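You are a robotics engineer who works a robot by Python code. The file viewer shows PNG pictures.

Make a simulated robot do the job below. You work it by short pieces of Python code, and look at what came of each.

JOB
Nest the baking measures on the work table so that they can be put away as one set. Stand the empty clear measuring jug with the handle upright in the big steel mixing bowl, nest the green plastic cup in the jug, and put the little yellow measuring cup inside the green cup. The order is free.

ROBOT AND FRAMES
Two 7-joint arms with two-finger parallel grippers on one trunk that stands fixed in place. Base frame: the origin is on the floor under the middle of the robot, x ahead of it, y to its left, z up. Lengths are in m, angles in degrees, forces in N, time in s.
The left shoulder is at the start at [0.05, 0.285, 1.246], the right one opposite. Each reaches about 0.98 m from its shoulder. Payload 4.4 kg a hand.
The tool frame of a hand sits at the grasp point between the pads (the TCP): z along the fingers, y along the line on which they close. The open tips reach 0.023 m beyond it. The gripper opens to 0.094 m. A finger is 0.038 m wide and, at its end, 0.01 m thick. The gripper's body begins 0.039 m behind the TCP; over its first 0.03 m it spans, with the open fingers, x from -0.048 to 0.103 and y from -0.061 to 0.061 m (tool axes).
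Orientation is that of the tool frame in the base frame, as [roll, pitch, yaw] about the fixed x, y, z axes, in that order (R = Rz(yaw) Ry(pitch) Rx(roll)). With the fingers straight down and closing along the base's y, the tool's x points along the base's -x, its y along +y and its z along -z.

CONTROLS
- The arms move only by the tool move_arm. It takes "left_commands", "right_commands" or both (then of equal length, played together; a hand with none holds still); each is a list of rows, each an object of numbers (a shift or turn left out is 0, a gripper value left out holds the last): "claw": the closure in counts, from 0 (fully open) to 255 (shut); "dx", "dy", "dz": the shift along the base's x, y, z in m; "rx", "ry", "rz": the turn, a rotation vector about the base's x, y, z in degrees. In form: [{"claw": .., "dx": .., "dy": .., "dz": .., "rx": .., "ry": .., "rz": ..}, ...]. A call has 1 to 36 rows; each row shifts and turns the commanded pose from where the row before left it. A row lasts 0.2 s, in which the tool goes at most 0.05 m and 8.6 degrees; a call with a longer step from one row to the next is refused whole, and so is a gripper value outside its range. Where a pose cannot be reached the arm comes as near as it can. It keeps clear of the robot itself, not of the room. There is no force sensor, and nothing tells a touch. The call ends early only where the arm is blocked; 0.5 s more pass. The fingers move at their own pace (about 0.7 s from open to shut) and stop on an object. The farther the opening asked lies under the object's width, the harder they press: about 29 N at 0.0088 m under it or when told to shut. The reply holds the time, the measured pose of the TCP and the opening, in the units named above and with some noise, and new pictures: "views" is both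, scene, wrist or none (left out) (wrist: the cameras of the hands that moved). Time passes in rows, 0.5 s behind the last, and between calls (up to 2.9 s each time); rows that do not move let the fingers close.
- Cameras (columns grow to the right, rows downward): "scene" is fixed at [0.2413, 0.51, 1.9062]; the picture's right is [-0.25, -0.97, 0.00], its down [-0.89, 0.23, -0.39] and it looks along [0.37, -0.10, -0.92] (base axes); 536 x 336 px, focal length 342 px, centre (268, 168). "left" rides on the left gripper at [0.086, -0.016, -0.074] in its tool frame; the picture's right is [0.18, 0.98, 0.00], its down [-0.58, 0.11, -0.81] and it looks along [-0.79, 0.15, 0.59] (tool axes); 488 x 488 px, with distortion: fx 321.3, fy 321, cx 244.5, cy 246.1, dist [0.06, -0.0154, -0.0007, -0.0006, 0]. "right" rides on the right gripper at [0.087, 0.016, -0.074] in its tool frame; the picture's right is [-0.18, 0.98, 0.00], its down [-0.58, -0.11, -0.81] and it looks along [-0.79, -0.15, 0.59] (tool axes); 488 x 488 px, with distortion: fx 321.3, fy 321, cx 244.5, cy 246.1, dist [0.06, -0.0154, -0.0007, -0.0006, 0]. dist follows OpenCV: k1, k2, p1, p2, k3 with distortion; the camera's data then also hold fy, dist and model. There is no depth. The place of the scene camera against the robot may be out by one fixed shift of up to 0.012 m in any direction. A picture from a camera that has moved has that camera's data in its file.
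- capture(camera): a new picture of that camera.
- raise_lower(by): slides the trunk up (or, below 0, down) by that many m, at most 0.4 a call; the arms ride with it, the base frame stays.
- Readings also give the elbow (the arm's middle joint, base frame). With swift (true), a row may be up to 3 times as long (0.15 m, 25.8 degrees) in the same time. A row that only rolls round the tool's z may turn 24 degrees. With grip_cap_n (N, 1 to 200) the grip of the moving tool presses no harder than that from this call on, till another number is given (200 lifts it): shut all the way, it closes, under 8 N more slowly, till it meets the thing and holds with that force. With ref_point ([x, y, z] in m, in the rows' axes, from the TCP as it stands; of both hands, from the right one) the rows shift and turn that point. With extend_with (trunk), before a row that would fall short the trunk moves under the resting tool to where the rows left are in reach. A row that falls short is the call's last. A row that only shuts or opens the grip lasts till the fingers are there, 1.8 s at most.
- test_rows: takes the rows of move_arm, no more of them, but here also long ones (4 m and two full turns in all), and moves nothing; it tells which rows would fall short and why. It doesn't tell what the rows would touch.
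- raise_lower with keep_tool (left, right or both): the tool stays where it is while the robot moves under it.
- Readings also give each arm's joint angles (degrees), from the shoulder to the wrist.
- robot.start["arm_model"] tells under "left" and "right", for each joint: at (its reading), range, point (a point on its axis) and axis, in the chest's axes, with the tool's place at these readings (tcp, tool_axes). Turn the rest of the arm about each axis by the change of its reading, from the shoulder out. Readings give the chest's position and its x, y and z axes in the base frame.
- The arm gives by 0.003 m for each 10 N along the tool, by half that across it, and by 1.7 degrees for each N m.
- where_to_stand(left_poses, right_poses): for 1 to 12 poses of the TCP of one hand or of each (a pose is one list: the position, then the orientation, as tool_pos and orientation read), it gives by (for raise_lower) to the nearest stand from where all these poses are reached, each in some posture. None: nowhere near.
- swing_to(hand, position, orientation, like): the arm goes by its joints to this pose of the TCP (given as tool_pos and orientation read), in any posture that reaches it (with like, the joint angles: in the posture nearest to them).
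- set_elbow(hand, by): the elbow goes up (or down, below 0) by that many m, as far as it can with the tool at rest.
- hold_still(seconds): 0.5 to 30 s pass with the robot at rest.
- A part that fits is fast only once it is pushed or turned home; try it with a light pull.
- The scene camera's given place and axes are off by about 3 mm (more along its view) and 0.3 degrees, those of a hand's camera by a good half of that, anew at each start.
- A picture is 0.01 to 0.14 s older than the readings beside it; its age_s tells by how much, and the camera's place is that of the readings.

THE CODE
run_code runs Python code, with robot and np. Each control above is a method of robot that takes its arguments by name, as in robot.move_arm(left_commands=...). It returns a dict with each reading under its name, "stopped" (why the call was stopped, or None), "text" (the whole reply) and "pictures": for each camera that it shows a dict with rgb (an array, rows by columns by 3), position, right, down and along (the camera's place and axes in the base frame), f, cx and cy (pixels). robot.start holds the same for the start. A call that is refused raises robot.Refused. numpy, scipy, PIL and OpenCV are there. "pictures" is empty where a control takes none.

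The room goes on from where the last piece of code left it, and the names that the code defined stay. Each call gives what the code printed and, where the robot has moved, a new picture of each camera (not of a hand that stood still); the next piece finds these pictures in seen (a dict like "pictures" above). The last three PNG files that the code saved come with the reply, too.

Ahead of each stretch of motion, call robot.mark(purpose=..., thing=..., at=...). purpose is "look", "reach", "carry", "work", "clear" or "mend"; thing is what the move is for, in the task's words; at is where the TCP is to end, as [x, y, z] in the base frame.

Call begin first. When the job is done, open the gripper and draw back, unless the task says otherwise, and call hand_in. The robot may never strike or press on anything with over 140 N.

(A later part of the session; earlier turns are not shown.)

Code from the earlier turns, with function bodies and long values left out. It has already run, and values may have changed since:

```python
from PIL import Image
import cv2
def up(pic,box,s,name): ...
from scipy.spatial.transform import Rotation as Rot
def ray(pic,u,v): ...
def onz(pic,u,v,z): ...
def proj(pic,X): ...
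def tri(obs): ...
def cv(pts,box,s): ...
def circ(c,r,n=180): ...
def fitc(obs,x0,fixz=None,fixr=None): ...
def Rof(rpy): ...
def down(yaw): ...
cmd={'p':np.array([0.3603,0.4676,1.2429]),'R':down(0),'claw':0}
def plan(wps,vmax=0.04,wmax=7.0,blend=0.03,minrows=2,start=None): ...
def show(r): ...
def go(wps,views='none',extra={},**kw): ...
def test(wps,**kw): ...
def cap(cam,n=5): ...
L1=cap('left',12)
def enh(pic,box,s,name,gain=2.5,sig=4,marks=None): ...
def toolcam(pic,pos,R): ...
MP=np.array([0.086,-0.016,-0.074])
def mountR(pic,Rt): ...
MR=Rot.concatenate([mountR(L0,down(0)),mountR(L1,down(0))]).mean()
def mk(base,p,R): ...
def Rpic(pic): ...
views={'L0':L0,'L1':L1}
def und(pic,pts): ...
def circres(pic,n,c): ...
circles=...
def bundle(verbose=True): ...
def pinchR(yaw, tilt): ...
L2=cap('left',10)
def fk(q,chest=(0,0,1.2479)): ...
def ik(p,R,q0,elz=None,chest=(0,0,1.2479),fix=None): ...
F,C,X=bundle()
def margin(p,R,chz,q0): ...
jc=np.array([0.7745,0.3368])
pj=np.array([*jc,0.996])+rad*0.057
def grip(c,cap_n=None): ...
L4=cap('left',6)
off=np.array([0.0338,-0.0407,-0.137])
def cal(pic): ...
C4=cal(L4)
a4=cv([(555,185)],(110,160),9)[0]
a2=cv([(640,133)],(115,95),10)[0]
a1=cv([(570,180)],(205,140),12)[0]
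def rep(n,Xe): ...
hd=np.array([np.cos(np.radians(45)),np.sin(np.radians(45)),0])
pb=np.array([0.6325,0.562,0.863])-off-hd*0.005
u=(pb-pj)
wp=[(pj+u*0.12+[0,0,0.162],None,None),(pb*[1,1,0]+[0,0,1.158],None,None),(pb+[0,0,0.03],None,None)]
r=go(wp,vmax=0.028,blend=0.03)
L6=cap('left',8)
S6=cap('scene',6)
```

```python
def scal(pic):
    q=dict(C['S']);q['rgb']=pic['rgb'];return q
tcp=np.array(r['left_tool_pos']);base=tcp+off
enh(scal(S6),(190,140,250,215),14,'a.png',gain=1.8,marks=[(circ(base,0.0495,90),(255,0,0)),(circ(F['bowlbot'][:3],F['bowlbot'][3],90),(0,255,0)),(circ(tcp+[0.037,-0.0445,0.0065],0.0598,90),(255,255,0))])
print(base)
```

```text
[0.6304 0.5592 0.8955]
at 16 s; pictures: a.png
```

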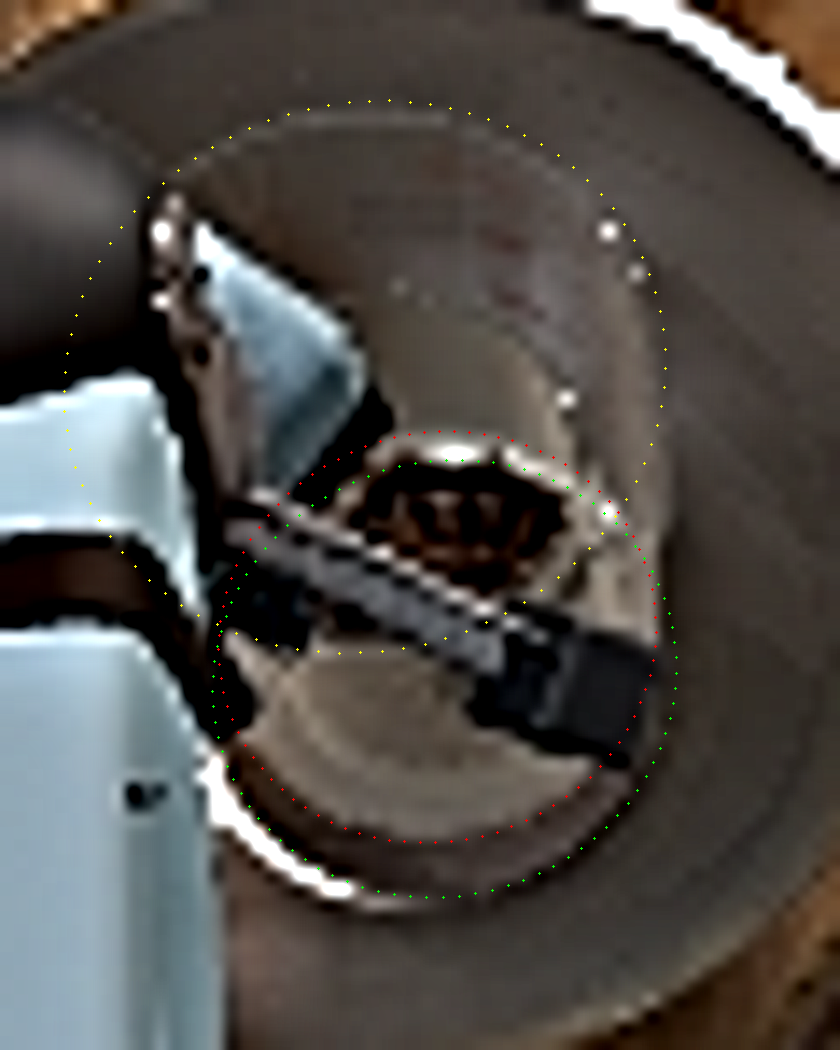

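```python
r=go([(pb+[0,0,-0.002],None,None)],vmax=0.012)
L7=cap('left',8);S7=cap('scene',6)
enh(cal(L7),(0,0,488,300),3,'a.png',gain=1.6,marks=[(circ(F['bowl'][:3],F['bowl'][3],360),(255,0,0)),(circ(F['bowlbot'][:3],F['bowlbot'][3],90),(0,255,0))])
tcp=np.array(r['left_tool_pos']);base=tcp+off
enh(scal(S7),(190,140,250,215),14,'b.png',gain=1.8,marks=[(circ(base,0.0495,90),(255,0,0)),(circ(F['bowlbot'][:3],F['bowlbot'][3],90),(0,255,0))])
```

```text
t 17.2 stopped None pos [0.5945, 0.5977, 1.0047] ori [-175.6, 0.2, -140.4] gap 0.0061 
 joints [-41.3, 115.9, 38.3, 83.7, 112.4, -82.9, 49.2] elbow [0.1906, 0.657, 1.1829] chest [-0.001, -0.0016, 1.0472]
 err mm [-0.7 -1.5  6.7] deg [-0.33 -0.54 -0.4 ]
at 17 s; pictures: scene, left, a.png, b.png
```

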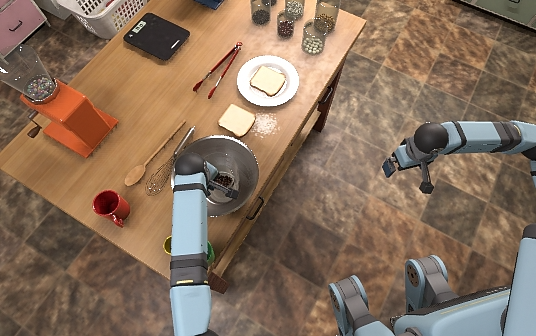

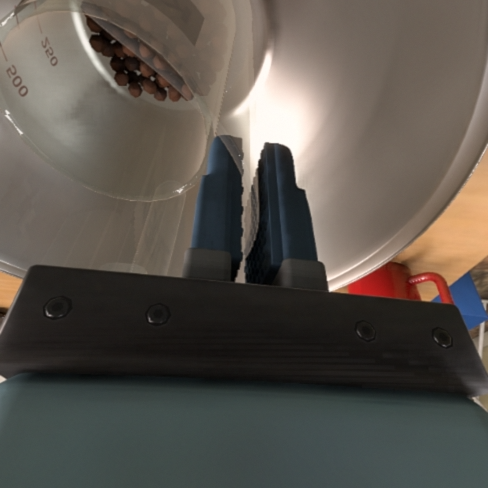

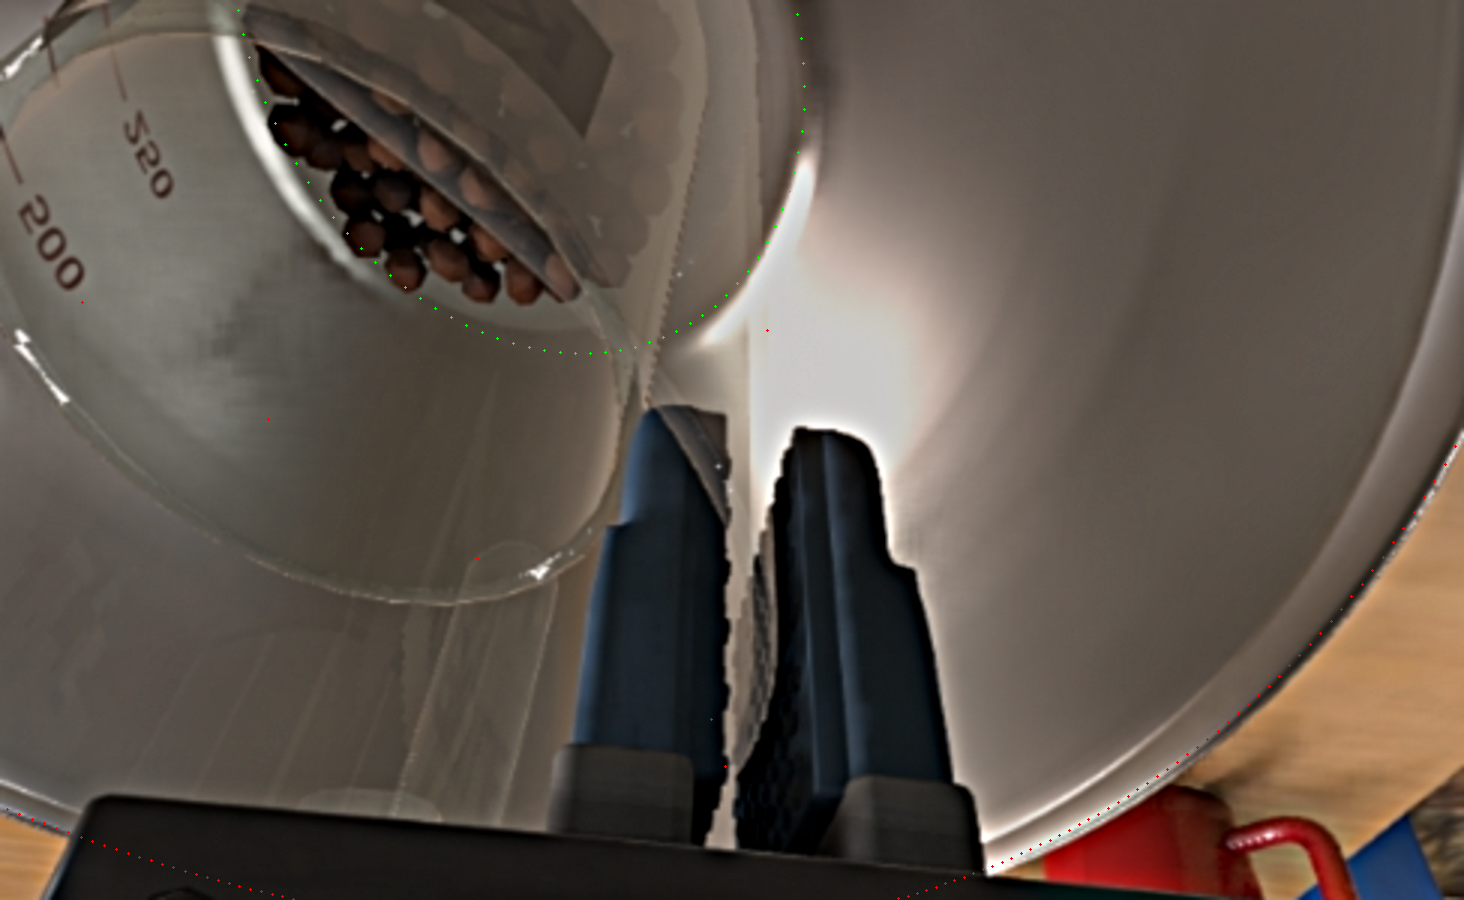

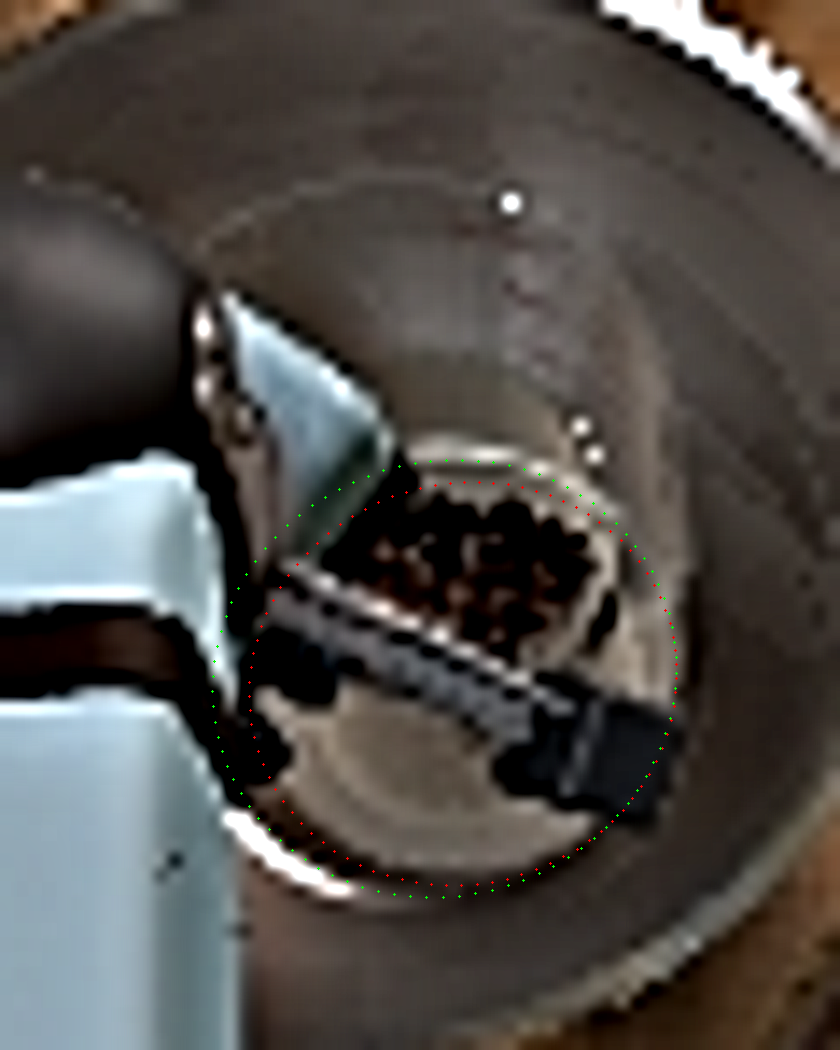

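```python
robot.mark(purpose='clear',thing='clear measuring jug',at=(pb+[0,0,0.05]).round(3).tolist())
r=go([(cmd['p']+[0,0,0.004],None,195)],minrows=3)
robot.mark(purpose='reach',thing='kibble jar standing in the jug',at=[0.627,0.554,0.981])
r=go([(cmd['p']+[-.002,.002,0.052],None,195),([0.627,0.554,1.056],down(40),195)],vmax=0.03,blend=0.012)
L8=cap('left',8);S8=cap('scene',6)
enh(cal(L8),(0,0,488,300),3,'a.png',gain=1.8,marks=[(circ(F['bowl'][:3],F['bowl'][3],360),(255,0,0)),(circ([.627,.554,.975],.0385,90),(0,255,0)),(circ([.631,.554,1.011],.0598,90),(255,255,0))])
```

```text
t 18.5 stopped None pos [0.5951, 0.5985, 1.0031] ori [-176.1, 0.2, -140.1] gap 0.0215 
 joints [-41.2, 116.1, 38.1, 83.6, 112.5, -83.2, 49.4] elbow [0.1895, 0.6571, 1.1821] chest [-0.0001, -0.0004, 1.046]
 err mm [-0.1 -0.7  1.1] deg [ 0.05 -0.22 -0.1 ]
t 20.2 stopped None pos [0.6273, 0.5522, 1.0574] ori [179.9, 0.0, -139.8] gap 0.0215 
 joints [-42.0, 125.8, 39.6, 78.7, 116.8, -87.6, 52.1] elbow [0.2336, 0.6165, 1.2298] chest [-0.0002, -0.0005, 1.046]
 err mm [ 0.3 -1.8  1.4] deg [0.08 0.06 0.2 ]
at 20 s; pictures: scene, left, a.png
```

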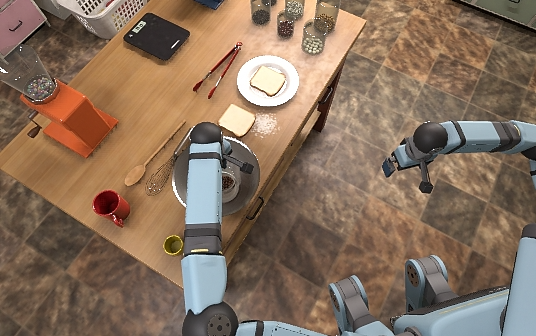

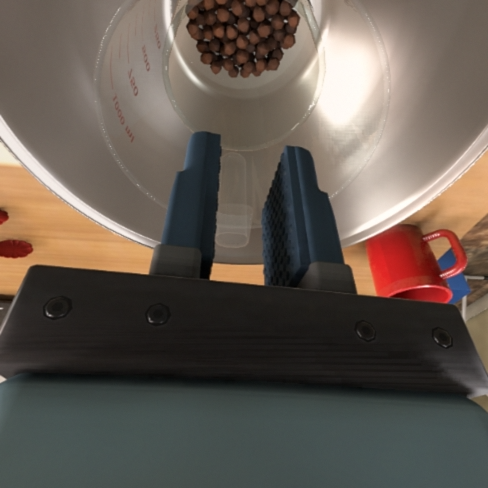

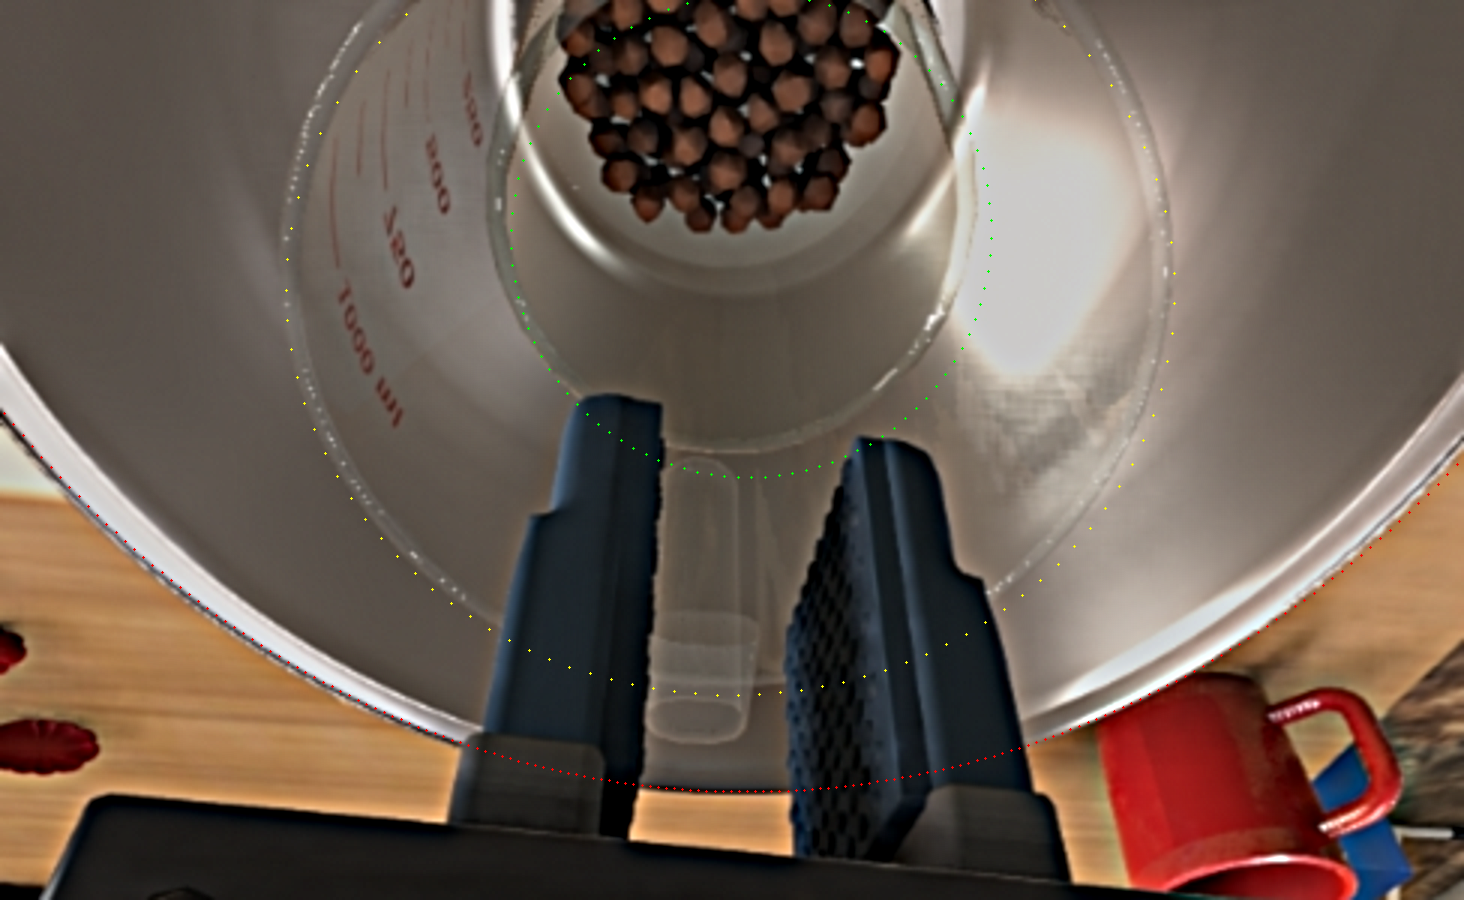

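```python
C8=cal(L8)
k8=cv([(512,75),(492,150),(490,215),(508,300),(560,382),(680,450),(750,453),(830,432),(895,388),(945,315),(975,220),(968,130),(940,55)],(0,0),3)
j8=cv([(362,15),(318,85),(290,170),(281,260),(293,380),(340,475),(412,560),(462,603),(700,686),(1000,594),(1090,510),(1145,410),(1172,290),(1165,180),(1135,95),(1095,30)],(0,0),3)
for rr in(0.0385,0.0395): print('jar',fitc([(C8,k8)],[.627,.554,.975,.0385],fixr=rr))
print('jug',fitc([(C8,j8)],[.63,.554,1.01,.06],fixr=0.0598))
print('jar z fixed',fitc([(C8,k8)],[.627,.554,.975,.0385],fixz=0.973))
print('jug z fixed',fitc([(C8,j8)],[.63,.554,1.01,.06],fixz=1.009))
print('free',fitc([(C8,k8)],[.627,.554,.975,.0385]),fitc([(C8,j8)],[.63,.554,1.01,.06]))
# table edge from L1, L0
for n,pts in (('L1',[(300/3,322/3),(450/3,205/3),(560/3,112/3),(680/3,8/3)]),('L0',cv([(315,402),(600,232),(945,5)],(60,100),5))):
    for u_,v_ in pts:
        e=onz(C[n],u_,v_,0.86);print(n,e.round(3),(e[0]+e[1]).round(3))
```

```text
jar (array([0.6262, 0.5483, 0.9738, 0.0385]), 0.79)
jar (array([0.6276, 0.5499, 0.9697, 0.0395]), 0.79)
jug (array([0.63  , 0.5518, 1.0098, 0.0598]), 0.72)
jar z fixed (array([0.6265, 0.5486, 0.973 , 0.0387]), 0.79)
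jug z fixed (array([0.6303, 0.5523, 1.009 , 0.0602]), 0.72)
free (array([ 1.3832,  1.4654, -1.3217,  0.6053]), 0.79) (array([ 3.9863,  4.5606, -6.2936,  3.701 ]), 0.72)
L1 [0.827 0.211 0.86 ] 1.038
L1 [0.768 0.273 0.86 ] 1.041
L1 [0.729 0.312 0.86 ] 1.042
L1 [0.693 0.349 0.86 ] 1.042
L0 [0.728 0.306 0.86 ] 1.034
L0 [0.63  0.408 0.86 ] 1.039
L0 [0.531 0.506 0.86 ] 1.037
at 20 s; pictures: none, as the robot has not moved
```

```python
pk=np.array([0.6264,0.5492,0.978])
for tgt in ([.757,.358],[.753,.363],[.75,.366]):
    test([(pk,None,None),(pk+[0,0,.17],None,None),([.735,.39,1.15],None,None),([*tgt,1.03],None,None),([*tgt,.964],None,None)])
robot.mark(purpose='reach',thing='kibble jar standing in the jug',at=pk.round(3).tolist())
r=go([(pk+[0,0,0.04],None,None),(pk,None,180)],vmax=0.025,blend=0.012)
L9=cap('left',4)
r=grip(108)
L10=cap('left',4)
enh(L9,(0,0,488,300),2,'a.png',gain=1.6);enh(L10,(0,0,488,300),2,'b.png',gain=1.6)
```

```text
18 every row is in reach
18 every row is in reach
18 every row is in reach
t 21.9 stopped None pos [0.6256, 0.5486, 0.9772] ori [180.0, 0.0, -139.7] gap 0.0307 
 joints [-47.2, 123.4, 38.7, 83.2, 113.7, -80.1, 54.6] elbow [0.239, 0.6306, 1.1956] chest [0.0, -0.0005, 1.046]
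 err mm [-0.8 -0.6 -0.8] deg [-0.   0.   0.3]
t 27.0 stopped None pos [0.6263, 0.5484, 0.9782] ori [180.0, 0.0, -139.7] gap 0.0453 
 joints [-47.1, 123.4, 38.7, 83.2, 113.8, -80.2, 54.6] elbow [0.2366, 0.6308, 1.2025] chest [-0.0001, -0.0005, 1.046]
 err mm [-0.1 -0.8  0.2] deg [-0.   0.   0.3]
at 27 s; pictures: scene, left, a.png, b.png
```

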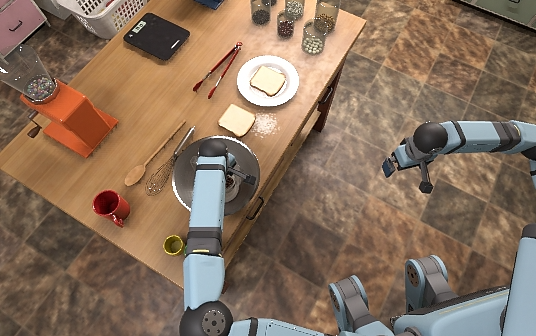

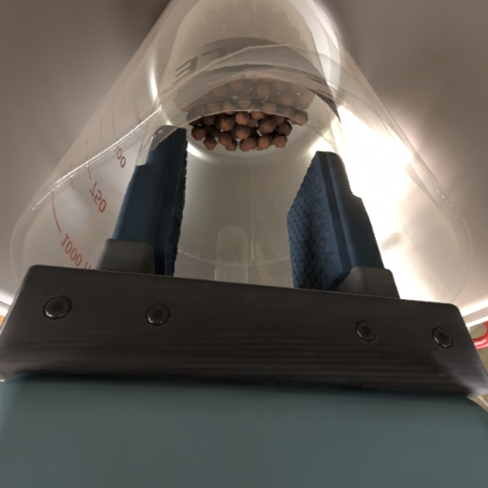

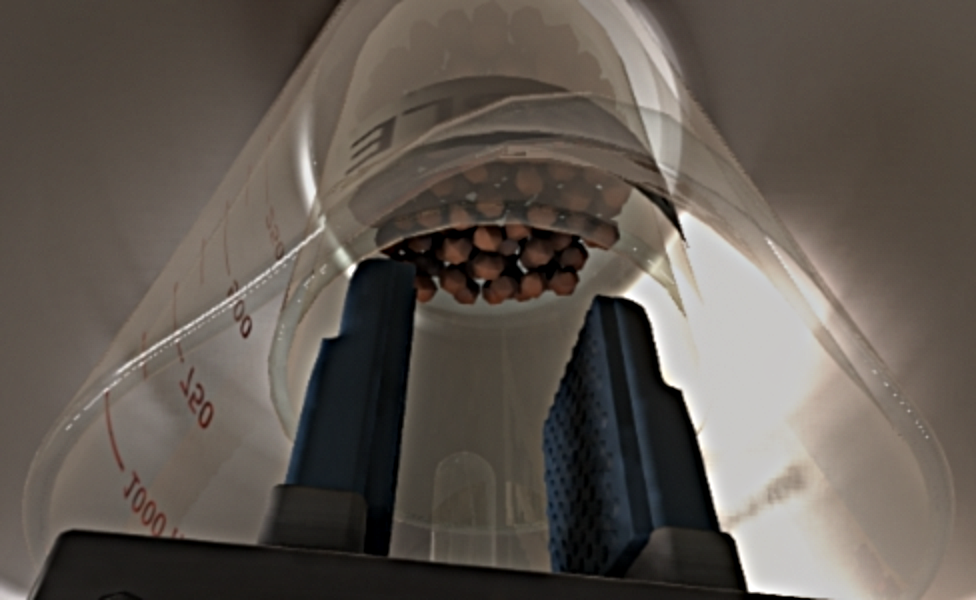

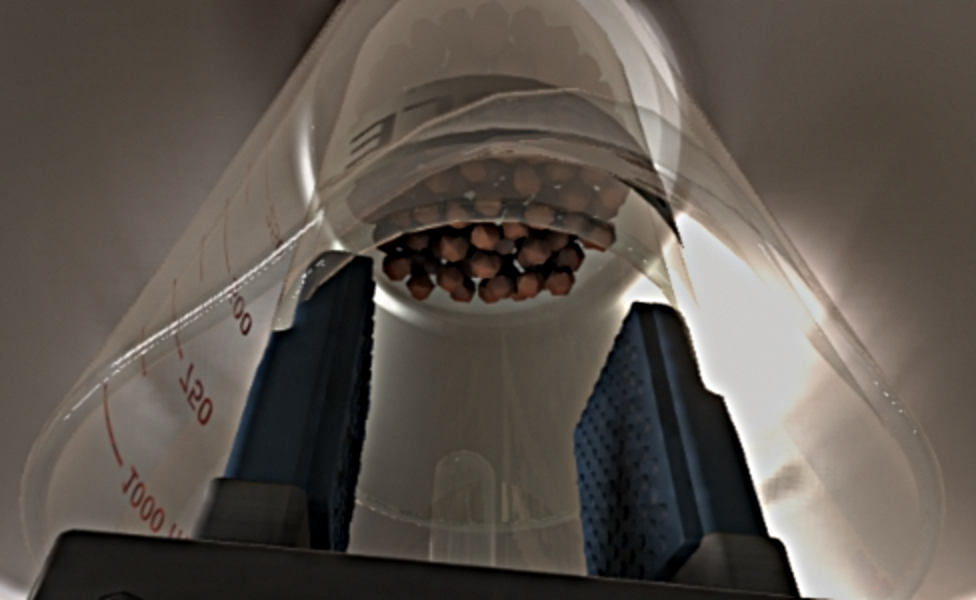

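```python
pset=np.array([.757,.358,.966])
robot.mark(purpose='carry',thing='kibble jar, out of the jug and back to its spot on the table',at=pset.round(3).tolist())
r=go([(pk+[0.001,0.001,0.035],None,None)],vmax=0.018)
L11=cap('left',4)
enh(L11,(0,0,488,300),2,'b.png',gain=1.6)
```

```text
t 28.4 stopped None pos [0.6284, 0.5504, 1.0115] ori [180.0, 0.0, -139.7] gap 0.0453 
 joints [-44.8, 124.4, 39.3, 81.3, 115.1, -83.5, 53.6] elbow [0.2375, 0.6259, 1.2113] chest [0.0001, -0.0004, 1.046]
 err mm [ 1.   0.2 -1.5] deg [-0.   0.   0.3]
at 29 s; pictures: scene, left, b.png
```

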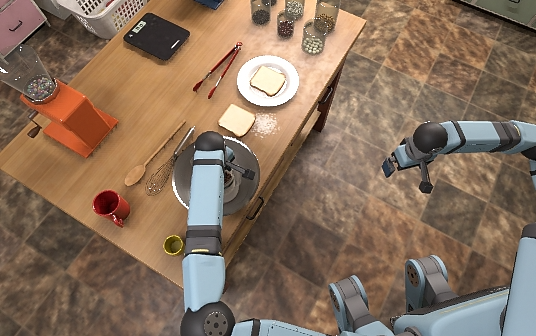

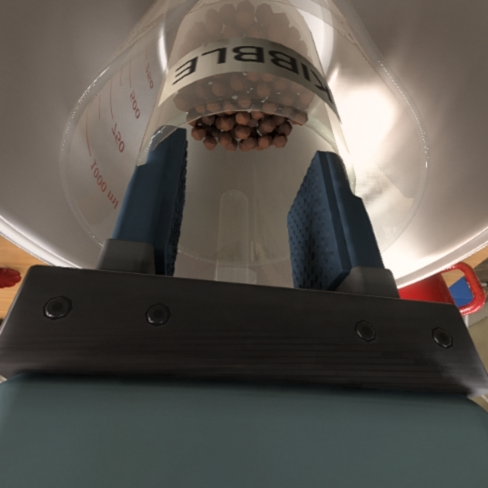

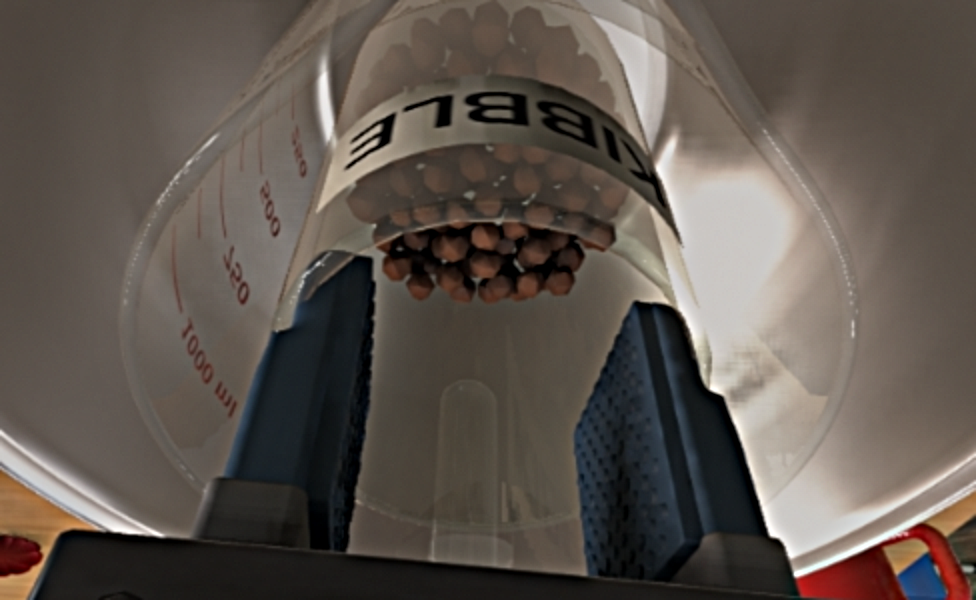

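```python
wp=[([0.629,0.551,1.16],None,None),([.735,.39,1.145],None,None),([.757,.358,1.04],None,None),([.757,.358,.98],None,None)]
test(wp,vmax=0.03,blend=0.025)
rows,end=plan(wp,vmax=0.03,blend=0.025)
pp=cmd['p']+np.cumsum([[q['dx'],q['dy'],q['dz']] for q in rows],0);print(pp.round(3))
```

```text
19 every row is in reach
[[0.627 0.55  1.021]
 [0.628 0.55  1.046]
 [0.628 0.551 1.076]
 [0.628 0.551 1.106]
 [0.629 0.551 1.135]
 [0.634 0.543 1.155]
 [0.648 0.522 1.157]
 [0.664 0.497 1.155]
 [0.681 0.473 1.153]
 [0.697 0.448 1.15 ]
 [0.713 0.423 1.148]
 [0.729 0.399 1.144]
 [0.739 0.384 1.126]
 [0.745 0.376 1.098]
 [0.751 0.367 1.071]
 [0.755 0.36  1.042]
 [0.757 0.358 1.013]
 [0.757 0.358 0.988]
 [0.757 0.358 0.98 ]]
at 31 s; pictures: scene
```

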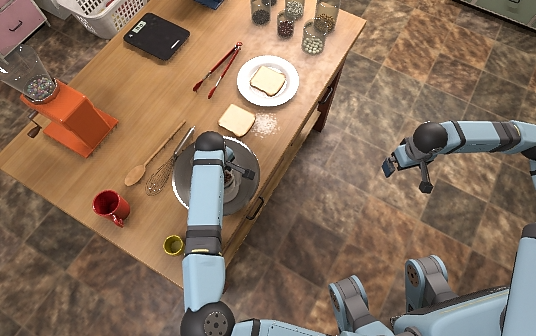

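```python
pset=np.array([.754,.361,.967])
robot.mark(purpose='carry',thing='kibble jar, out of the jug and back to its spot on the table',at=pset.round(3).tolist())
wp=[([0.629,0.551,1.16],None,None),([.732,.393,1.145],None,None),([.754,.361,1.04],None,None),([.754,.361,.978],None,None)]
r=go(wp,vmax=0.03,blend=0.025)
L12=cap('left',4);S12=cap('scene',6)
enh(L12,(0,0,488,300),2,'b.png',gain=1.6)
up(S12,(160,100,310,230),7,'a.png')
```

```text
t 34.8 stopped None pos [0.7542, 0.3607, 0.9762] ori [180.0, 0.0, -139.8] gap 0.0451 
 joints [-67.1, 145.9, 59.6, 64.7, 114.3, -83.5, 64.4] elbow [0.3837, 0.507, 1.1761] chest [0.0011, 0.0004, 1.0463]
 err mm [ 0.2 -0.3 -1.8] deg [0.  0.  0.2]
at 35 s; pictures: scene, left, b.png, a.png
```

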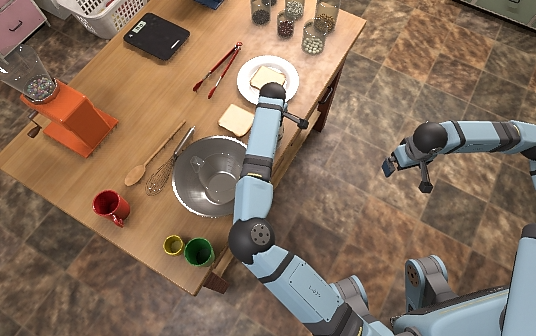

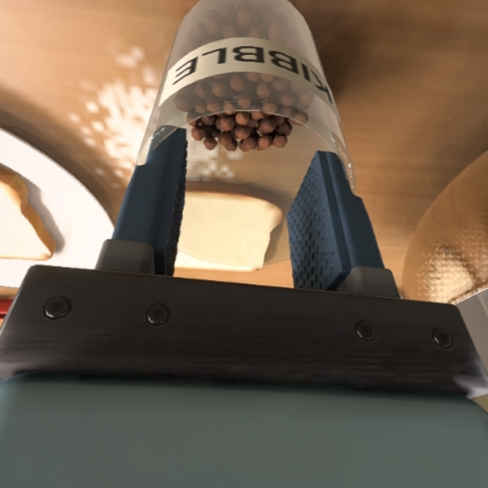

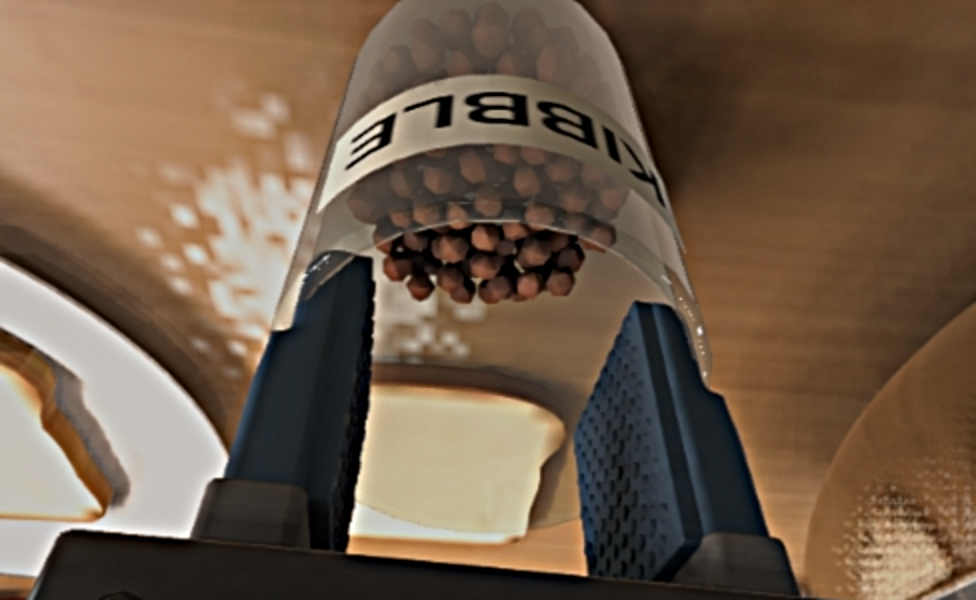

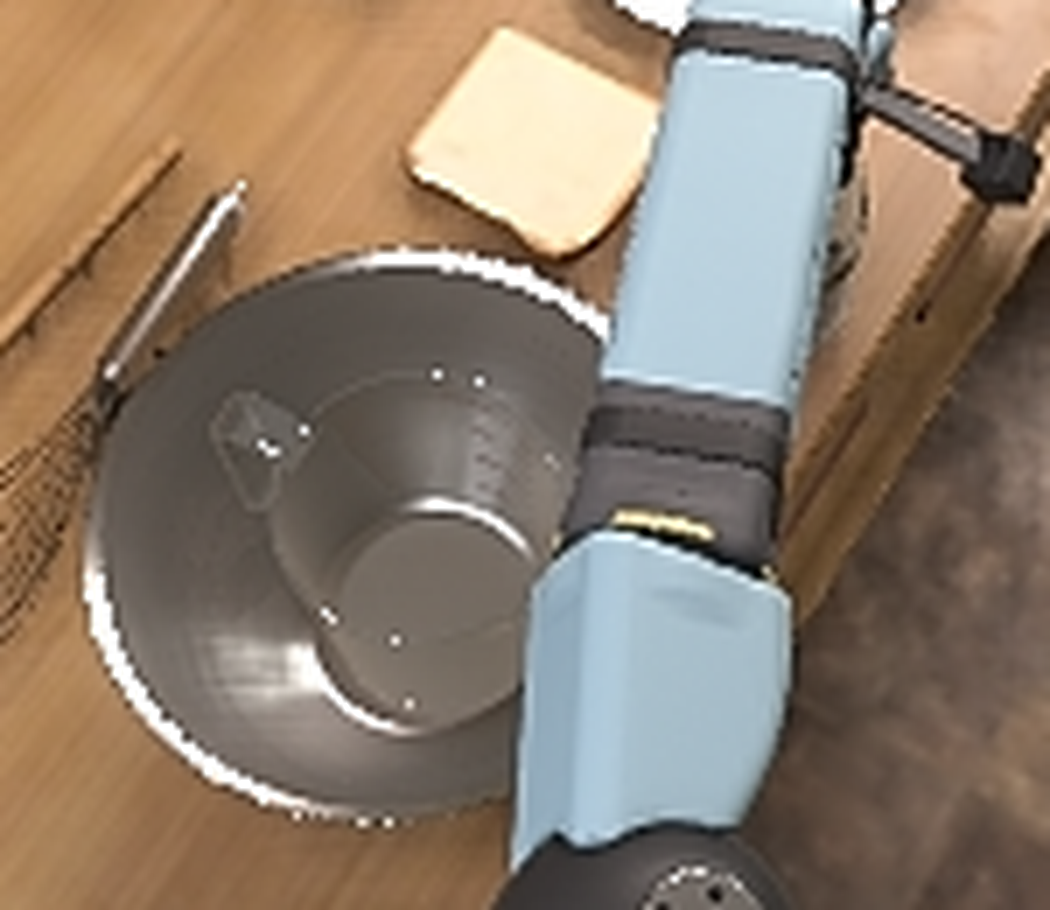

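```python
r=go([([.754,.361,.966],None,None)],vmax=0.008)
L13=cap('left',4)
enh(L13,(0,0,488,300),2,'b.png',gain=1.6)
```

```text
t 38.5 stopped None pos [0.7541, 0.3606, 0.9691] ori [-179.8, -0.1, -139.7] gap 0.0451 
 joints [-66.8, 146.1, 57.9, 64.9, 115.4, -82.1, 64.1] elbow [0.3856, 0.5041, 1.1745] chest [-0.001, 0.0001, 1.0441]
 err mm [ 0.1 -0.4  3.1] deg [-0.22 -0.05  0.3 ]
at 39 s; pictures: scene, left, b.png
```

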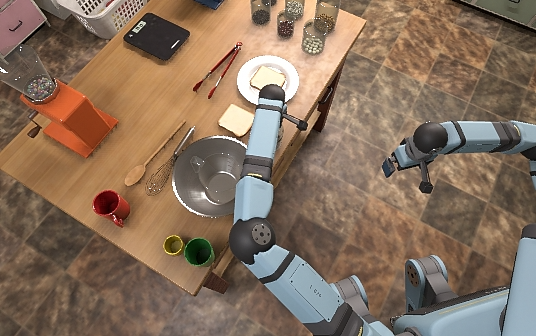

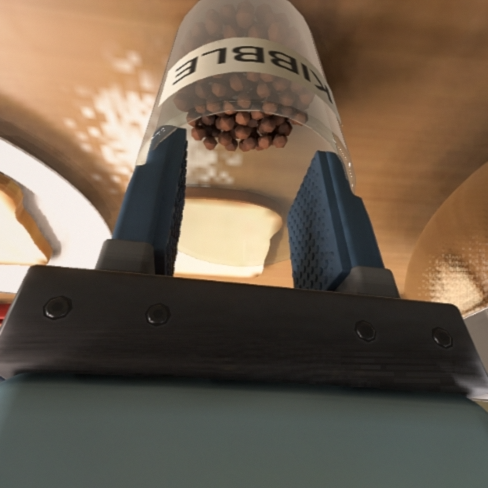

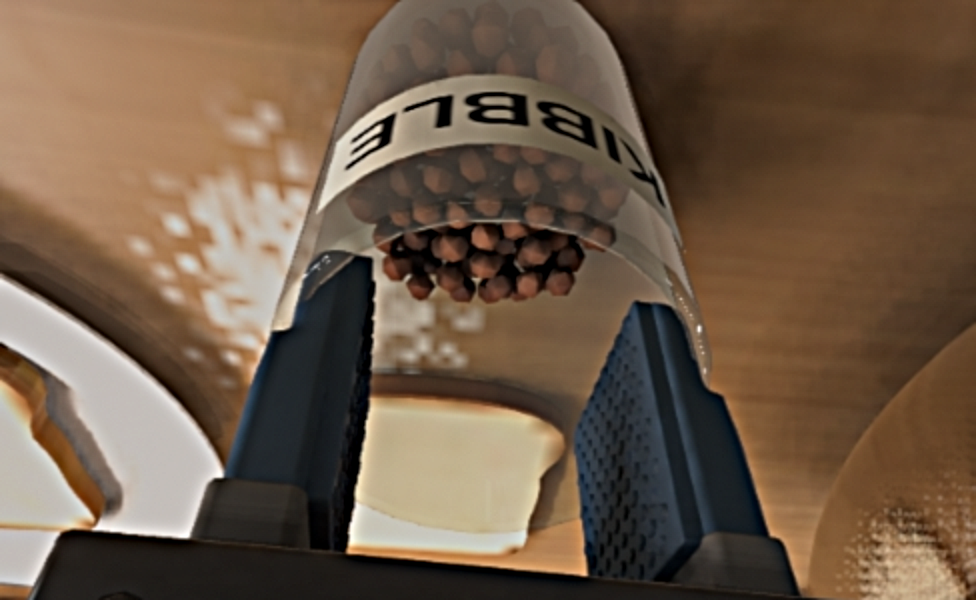

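```python
py=np.array([0.478,0.7308,0.9255])
wp=[([.752,.363,1.02],None,215),([.70,.43,1.08],down(36),255),([.53,.66,1.08],down(22),None),([py[0],py[1],1.04],down(20),None),([py[0],py[1],0.99],None,None)]
test(wp)
robot.mark(purpose='clear',thing='kibble jar',at=[.752,.363,1.02])
r=go([(cmd['p']+[0,0,0.003],None,190)],minrows=3)
robot.mark(purpose='reach',thing='little yellow measuring cup',at=py.round(3).tolist())
r=go(wp,vmax=0.04,blend=0.02)
L14=cap('left',8);S14=cap('scene',6)
enh(cal(L14),(0,0,488,300),3,'a.png',gain=1.3,marks=[(circ(F['yellow'][:3],F['yellow'][3],60),(255,0,0)),(circ(F['green'][:3],F['green'][3],90),(255,255,0))])
up(S14,(160,100,310,230),7,'b.png')
```

```text
17 every row is in reach
t 41.9 stopped None pos [0.7541, 0.3602, 0.9688] ori [-180.0, 0.2, -140.0] gap 0.0242 
 joints [-66.7, 146.1, 57.8, 65.0, 115.3, -82.2, 63.9] elbow [0.381, 0.5039, 1.1761] chest [-0.0007, 0.0002, 1.0439]
 err mm [ 0.1 -0.8 -0.2] deg [ 0.13 -0.15  0.  ]
t 45.7 stopped None pos [0.479, 0.7312, 0.9905] ori [-179.9, 0.2, -160.0] gap 0.0001 
 joints [-35.2, 94.0, 46.3, 86.0, 92.6, -101.0, 19.0] elbow [0.0862, 0.7036, 1.073] chest [0.0004, -0.0001, 1.0451]
 err mm [1.  0.4 0.5] deg [-0.03 -0.22 -0.  ]
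at 46 s; pictures: scene, left, a.png, b.png
```

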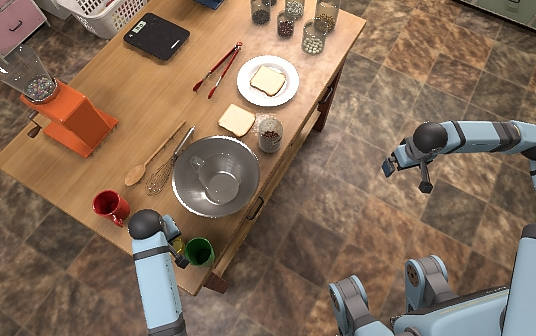

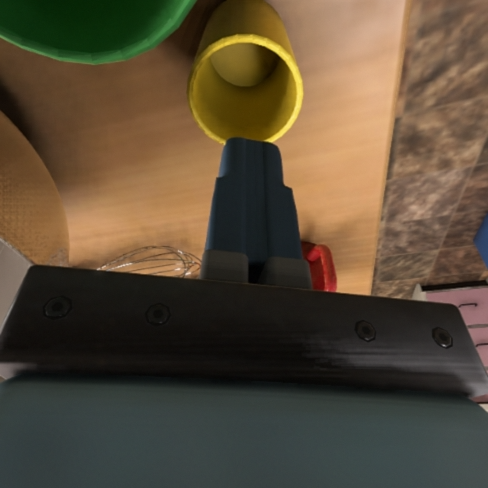

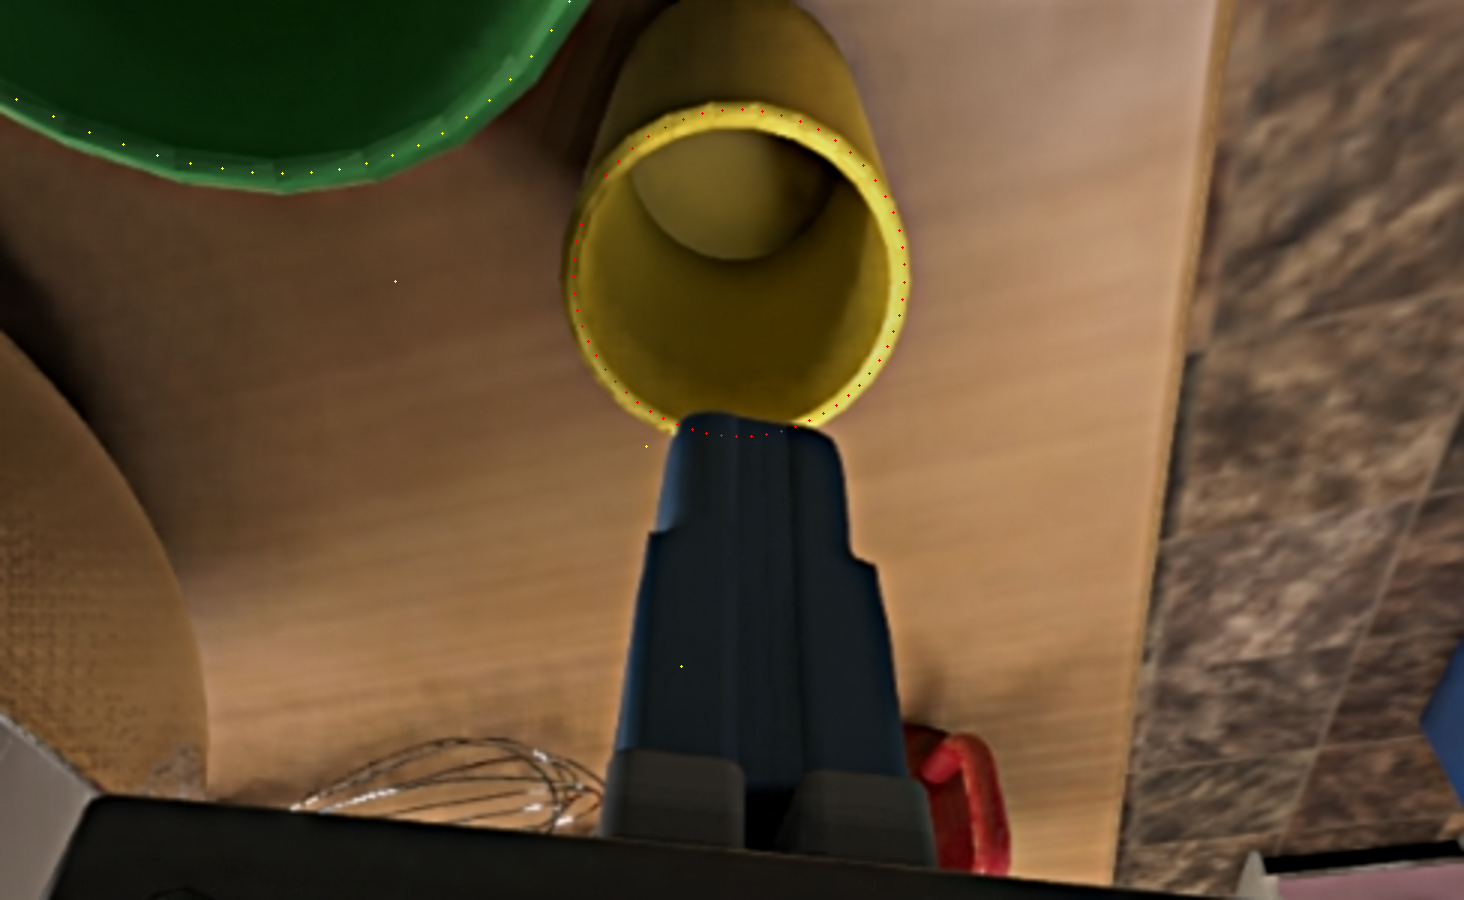

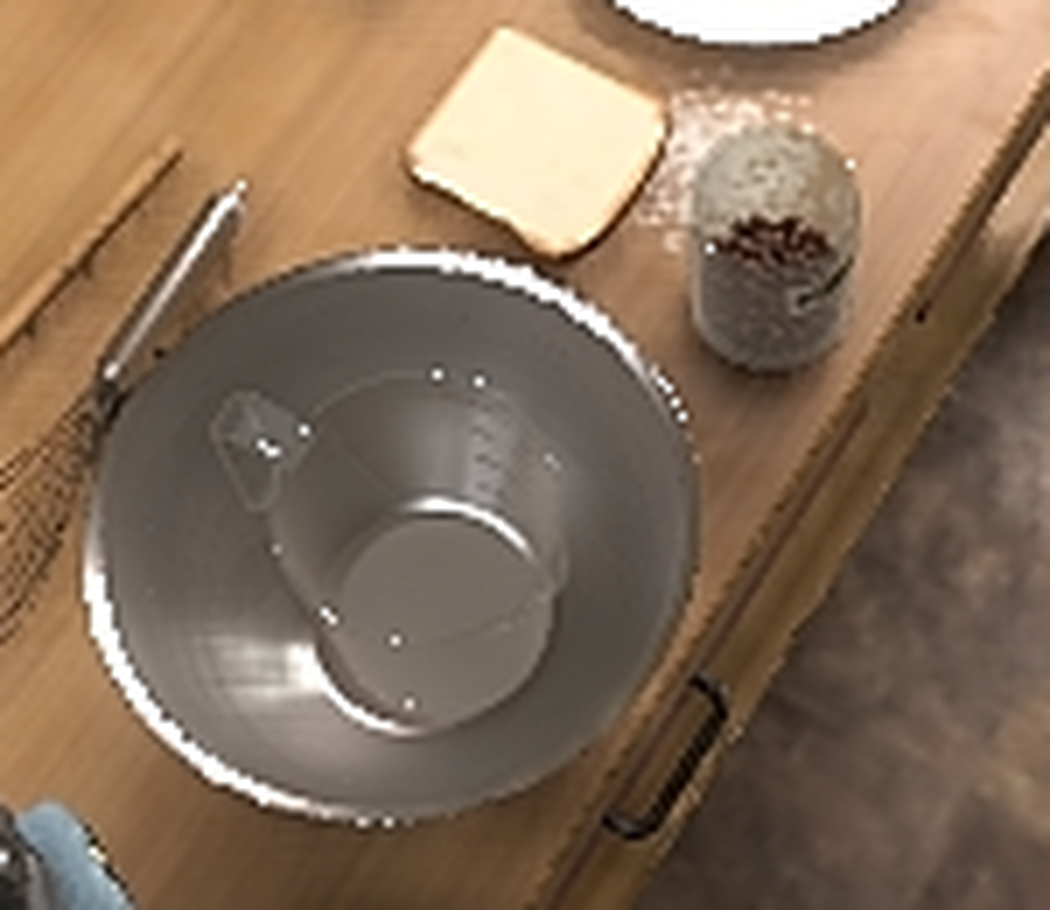

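```python
views['L14']=L14;views['L8']=L8
yo=cv([(735,100),(820,122),(880,180),(910,270),(895,345),(850,405),(665,432),(605,385),(570,320),(562,270),(590,185),(650,125)],(0,0),3)
yi=cv([(735,129),(805,146),(865,198),(891,272),(878,337),(838,395),(790,422),(675,415),(620,375),(587,320),(580,270),(605,198),(660,148)],(0,0),3)
ym=cv([(735,114),(812,134),(872,189),(900,271),(886,341),(844,400),(670,423),(612,380),(578,320),(571,270),(597,191),(655,136)],(0,0),3)
gm=cv([(10,102),(90,140),(185,170),(280,180),(375,166),(455,132),(520,78),(570,8)],(0,0),3)
circles['yellow'][1]['L14']=ym;circles['green'][1]['L14']=gm
del views['L8']
F,C,X=bundle()
z=F['yellow'][2]
print('outer',fitc([(C['L14'],yo)],F['yellow'],fixz=z),'inner',fitc([(C['L14'],yi)],F['yellow'],fixz=z))
yb=cv([(635,180),(660,225),(700,253),(735,260),(780,248),(815,220),(836,180)],(0,0),3)
print('floor',fitc([(C['L14'],yb)],F['yellow'],fixz=0.863))
print(L14['position'],cmd['p']+cmd['R'].apply(MP))
```

```text
green [0.4294 0.654  0.9727 0.0367] sd mm [1.1 0.8 1.6 0.2]
yellow [0.4788 0.7308 0.9118 0.0266] sd mm [1.5 1.2 2.7 0.4]
bowl [0.6333 0.5624 0.9835 0.1294] sd mm [1.1 0.9 1.5 0.4]
bowlbot [0.6314 0.5607 0.8667 0.0537] sd mm [1.4 1.2 2.1 0.5]
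jarrim [0.7706 0.3353 0.9673 0.0385] sd mm [1.7 0.9 2.4 0.4]
jugrim [0.7747 0.3368 1.0034 0.0598] sd mm [1.6 0.9 1.9 0.6]
jugbase [0.7751 0.3372 0.8598 0.0495] sd mm [4.5 1.1 8.5 1.2]
plate [1.0002 0.3091 0.8789 0.1147] sd mm [3.2 1.4 3.  0.9]
{'bread1': array([0.935, 0.461, 0.873]), 'bread2': array([0.869, 0.525, 0.87 ]), 'tong1': array([1.017, 0.503, 0.878]), 'tong2': array([1.063, 0.544, 0.872]), 'tong3': array([1.056, 0.475, 0.873])}
scene [-3.1  2.4 11.2] [ 0.04  0.2  -0.16] mount [-1.   0.6  0.9] [-0.08 -0.1  -0.2 ] fing [0.0179 0.023  0.0472]
{'prior': 0.56, 'fing': 0.67, 'greenL0': 0.48, 'greenS': 0.36, 'greenL14': 0.46, 'yellowL0': 0.32, 'yellowS': 0.38, 'yellowL14': 0.42, 'bowlL0': 0.77, 'bowlS': 0.68, 'bowlL1': 0.99, 'bowlL2': 0.82, 'bowlbotL0': 0.54, 'bowlbotS': 1.04, 'bowlbotL1': 0.85, 'jarrimS': 0.68, 'jarrimL1': 0.62, 'jarrimL2': 0.7, 'jugrimS': 1.45, 'jugrimL1': 1.55, 'jugrimL2': 0.95, 'jugbaseS': 0.44, 'jugbaseL1': 0.26, 'plateS': 0.39, 'plateL1': 0.46, 'plateL0': 0.23, 'plateL2': 0.54, 'bread1S': 0.2, 'bread1L1': 0.38, 'bread1L0': 0.45, 'bread2S': 1.2, 'bread2L1': 0.25, 'tong1S': 0.48, 'tong1L1': 0.4, 'tong1L0': 0.55, 'tong1L2': 0.52, 'tong2S': 0.06, 'tong2L1': 0.16, 'tong2L2': 0.11, 'tong3S': 0.65, 'tong3L1': 0.05, 'tong3L2': 0.23}
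outer (array([0.4788, 0.7309, 0.9118, 0.0282]), 0.45) inner (array([0.4788, 0.7308, 0.9118, 0.025 ]), 0.49)
floor (array([0.4781, 0.73  , 0.863 , 0.0202]), 0.1)
[0.4034 0.6858 1.065 ] [0.40265876 0.68635119 1.064     ]
at 46 s; pictures: none, as the robot has not moved
```

```python
py=np.array([0.4783,0.7306,0.924])
robot.mark(purpose='reach',thing='little yellow measuring cup',at=py.round(3).tolist())
r=go([(py,None,None)],vmax=0.02)
L15=cap('left',6)
enh(cal(L15),(100,30,400,290),4,'a.png',gain=1.3,marks=[(circ(F['yellow'][:3],F['yellow'][3],90),(255,0,0)),(circ(F['green'][:3],F['green'][3],180),(255,255,0))])
```

```text
t 47.4 stopped None pos [0.4768, 0.7304, 0.9244] ori [-179.9, 0.2, -160.0] gap 0.0001 
 joints [-38.0, 92.0, 41.9, 87.7, 91.5, -93.7, 19.1] elbow [0.0801, 0.7025, 1.0568] chest [0.0004, -0.0001, 1.0451]
 err mm [-1.5 -0.2  0.4] deg [-0.03 -0.22 -0.  ]
Traceback (most recent call last):
  File "code35", line 6, in <module>
    enh(cal(L15),(100,30,400,290),4,'a.png',gain=1.3,marks=[(circ(F['yellow'][:3],F['yellow'][3],90),(255,0,0)),(circ(F['green'][:3],F['green'][3],180),(255,255,0))])
    ~~~^^^^^^^^^^^^^^^^^^^^^^^^^^^^^^^^^^^^^^^^^^^^^^^^^^^^^^^^^^^^^^^^^^^^^^^^^^^^^^^^^^^^^^^^^^^^^^^^^^^^^^^^^^^^^^^^^^^^^^^^^^^^^^^^^^^^^^^^^^^^^^^^^^^^^^^^^^^^^^^
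  File "code7", line 8, in enh
    for u,v in proj(pic,X): cv2.circle(out,(int(round((u-box[0])*s)),int(round((v-box[1])*s))),1,col,-1)
                            ~~~~~~~~~~^^^^^^^^^^^^^^^^^^^^^^^^^^^^^^^^^^^^^^^^^^^^^^^^^^^^^^^^^^^^^^^^^^
cv2.error: OpenCV(4.12.0) :-1: error: (-5:Bad argument) in function 'circle'
> Overload resolution failed:
>  - Can't parse 'center'. Sequence item with index 0 has a wrong type
>  - Can't parse 'center'. Sequence item with index 0 has a wrong type
at 47 s; pictures: scene, left
```

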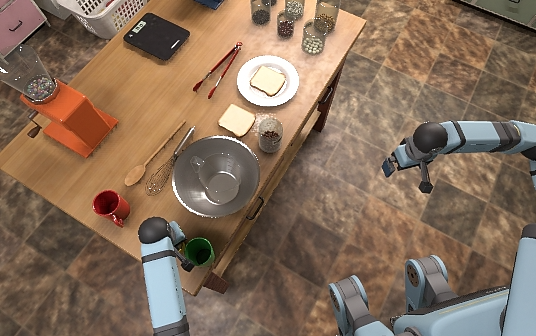

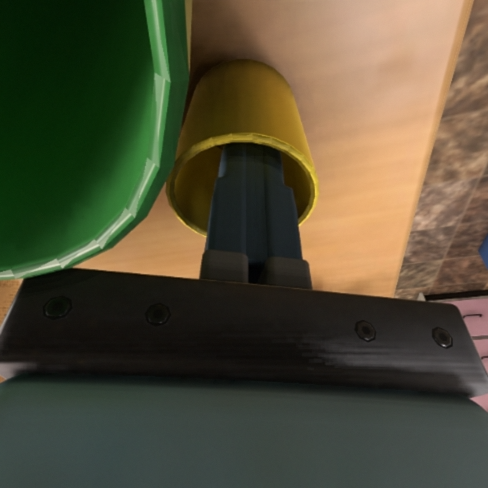

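```python
def enh(pic,box,s,name,gain=2.5,sig=4,marks=None):
    im=Image.fromarray(pic['rgb']).crop(box);im=np.array(im.resize((im.width*s,im.height*s),Image.BICUBIC)).astype(np.float32)
    bl=cv2.GaussianBlur(im,(0,0),sig*s); out=np.ascontiguousarray(np.clip(0.9*bl+gain*(im-bl),0,255).astype(np.uint8))
    for Xs,col in marks or []:
        for u,v in proj(pic,Xs):
            if abs(u)<2000 and abs(v)<2000: cv2.circle(out,(int(round((u-box[0])*s)),int(round((v-box[1])*s))),1,col,-1)
    Image.fromarray(out).save(name)
enh(cal(L15),(100,30,400,290),4,'a.png',gain=1.3,marks=[(circ(F['yellow'][:3],F['yellow'][3],90),(255,0,0)),(circ(F['green'][:3],F['green'][3],180),(255,255,0))])
```

```text
at 47 s; pictures: a.png
```

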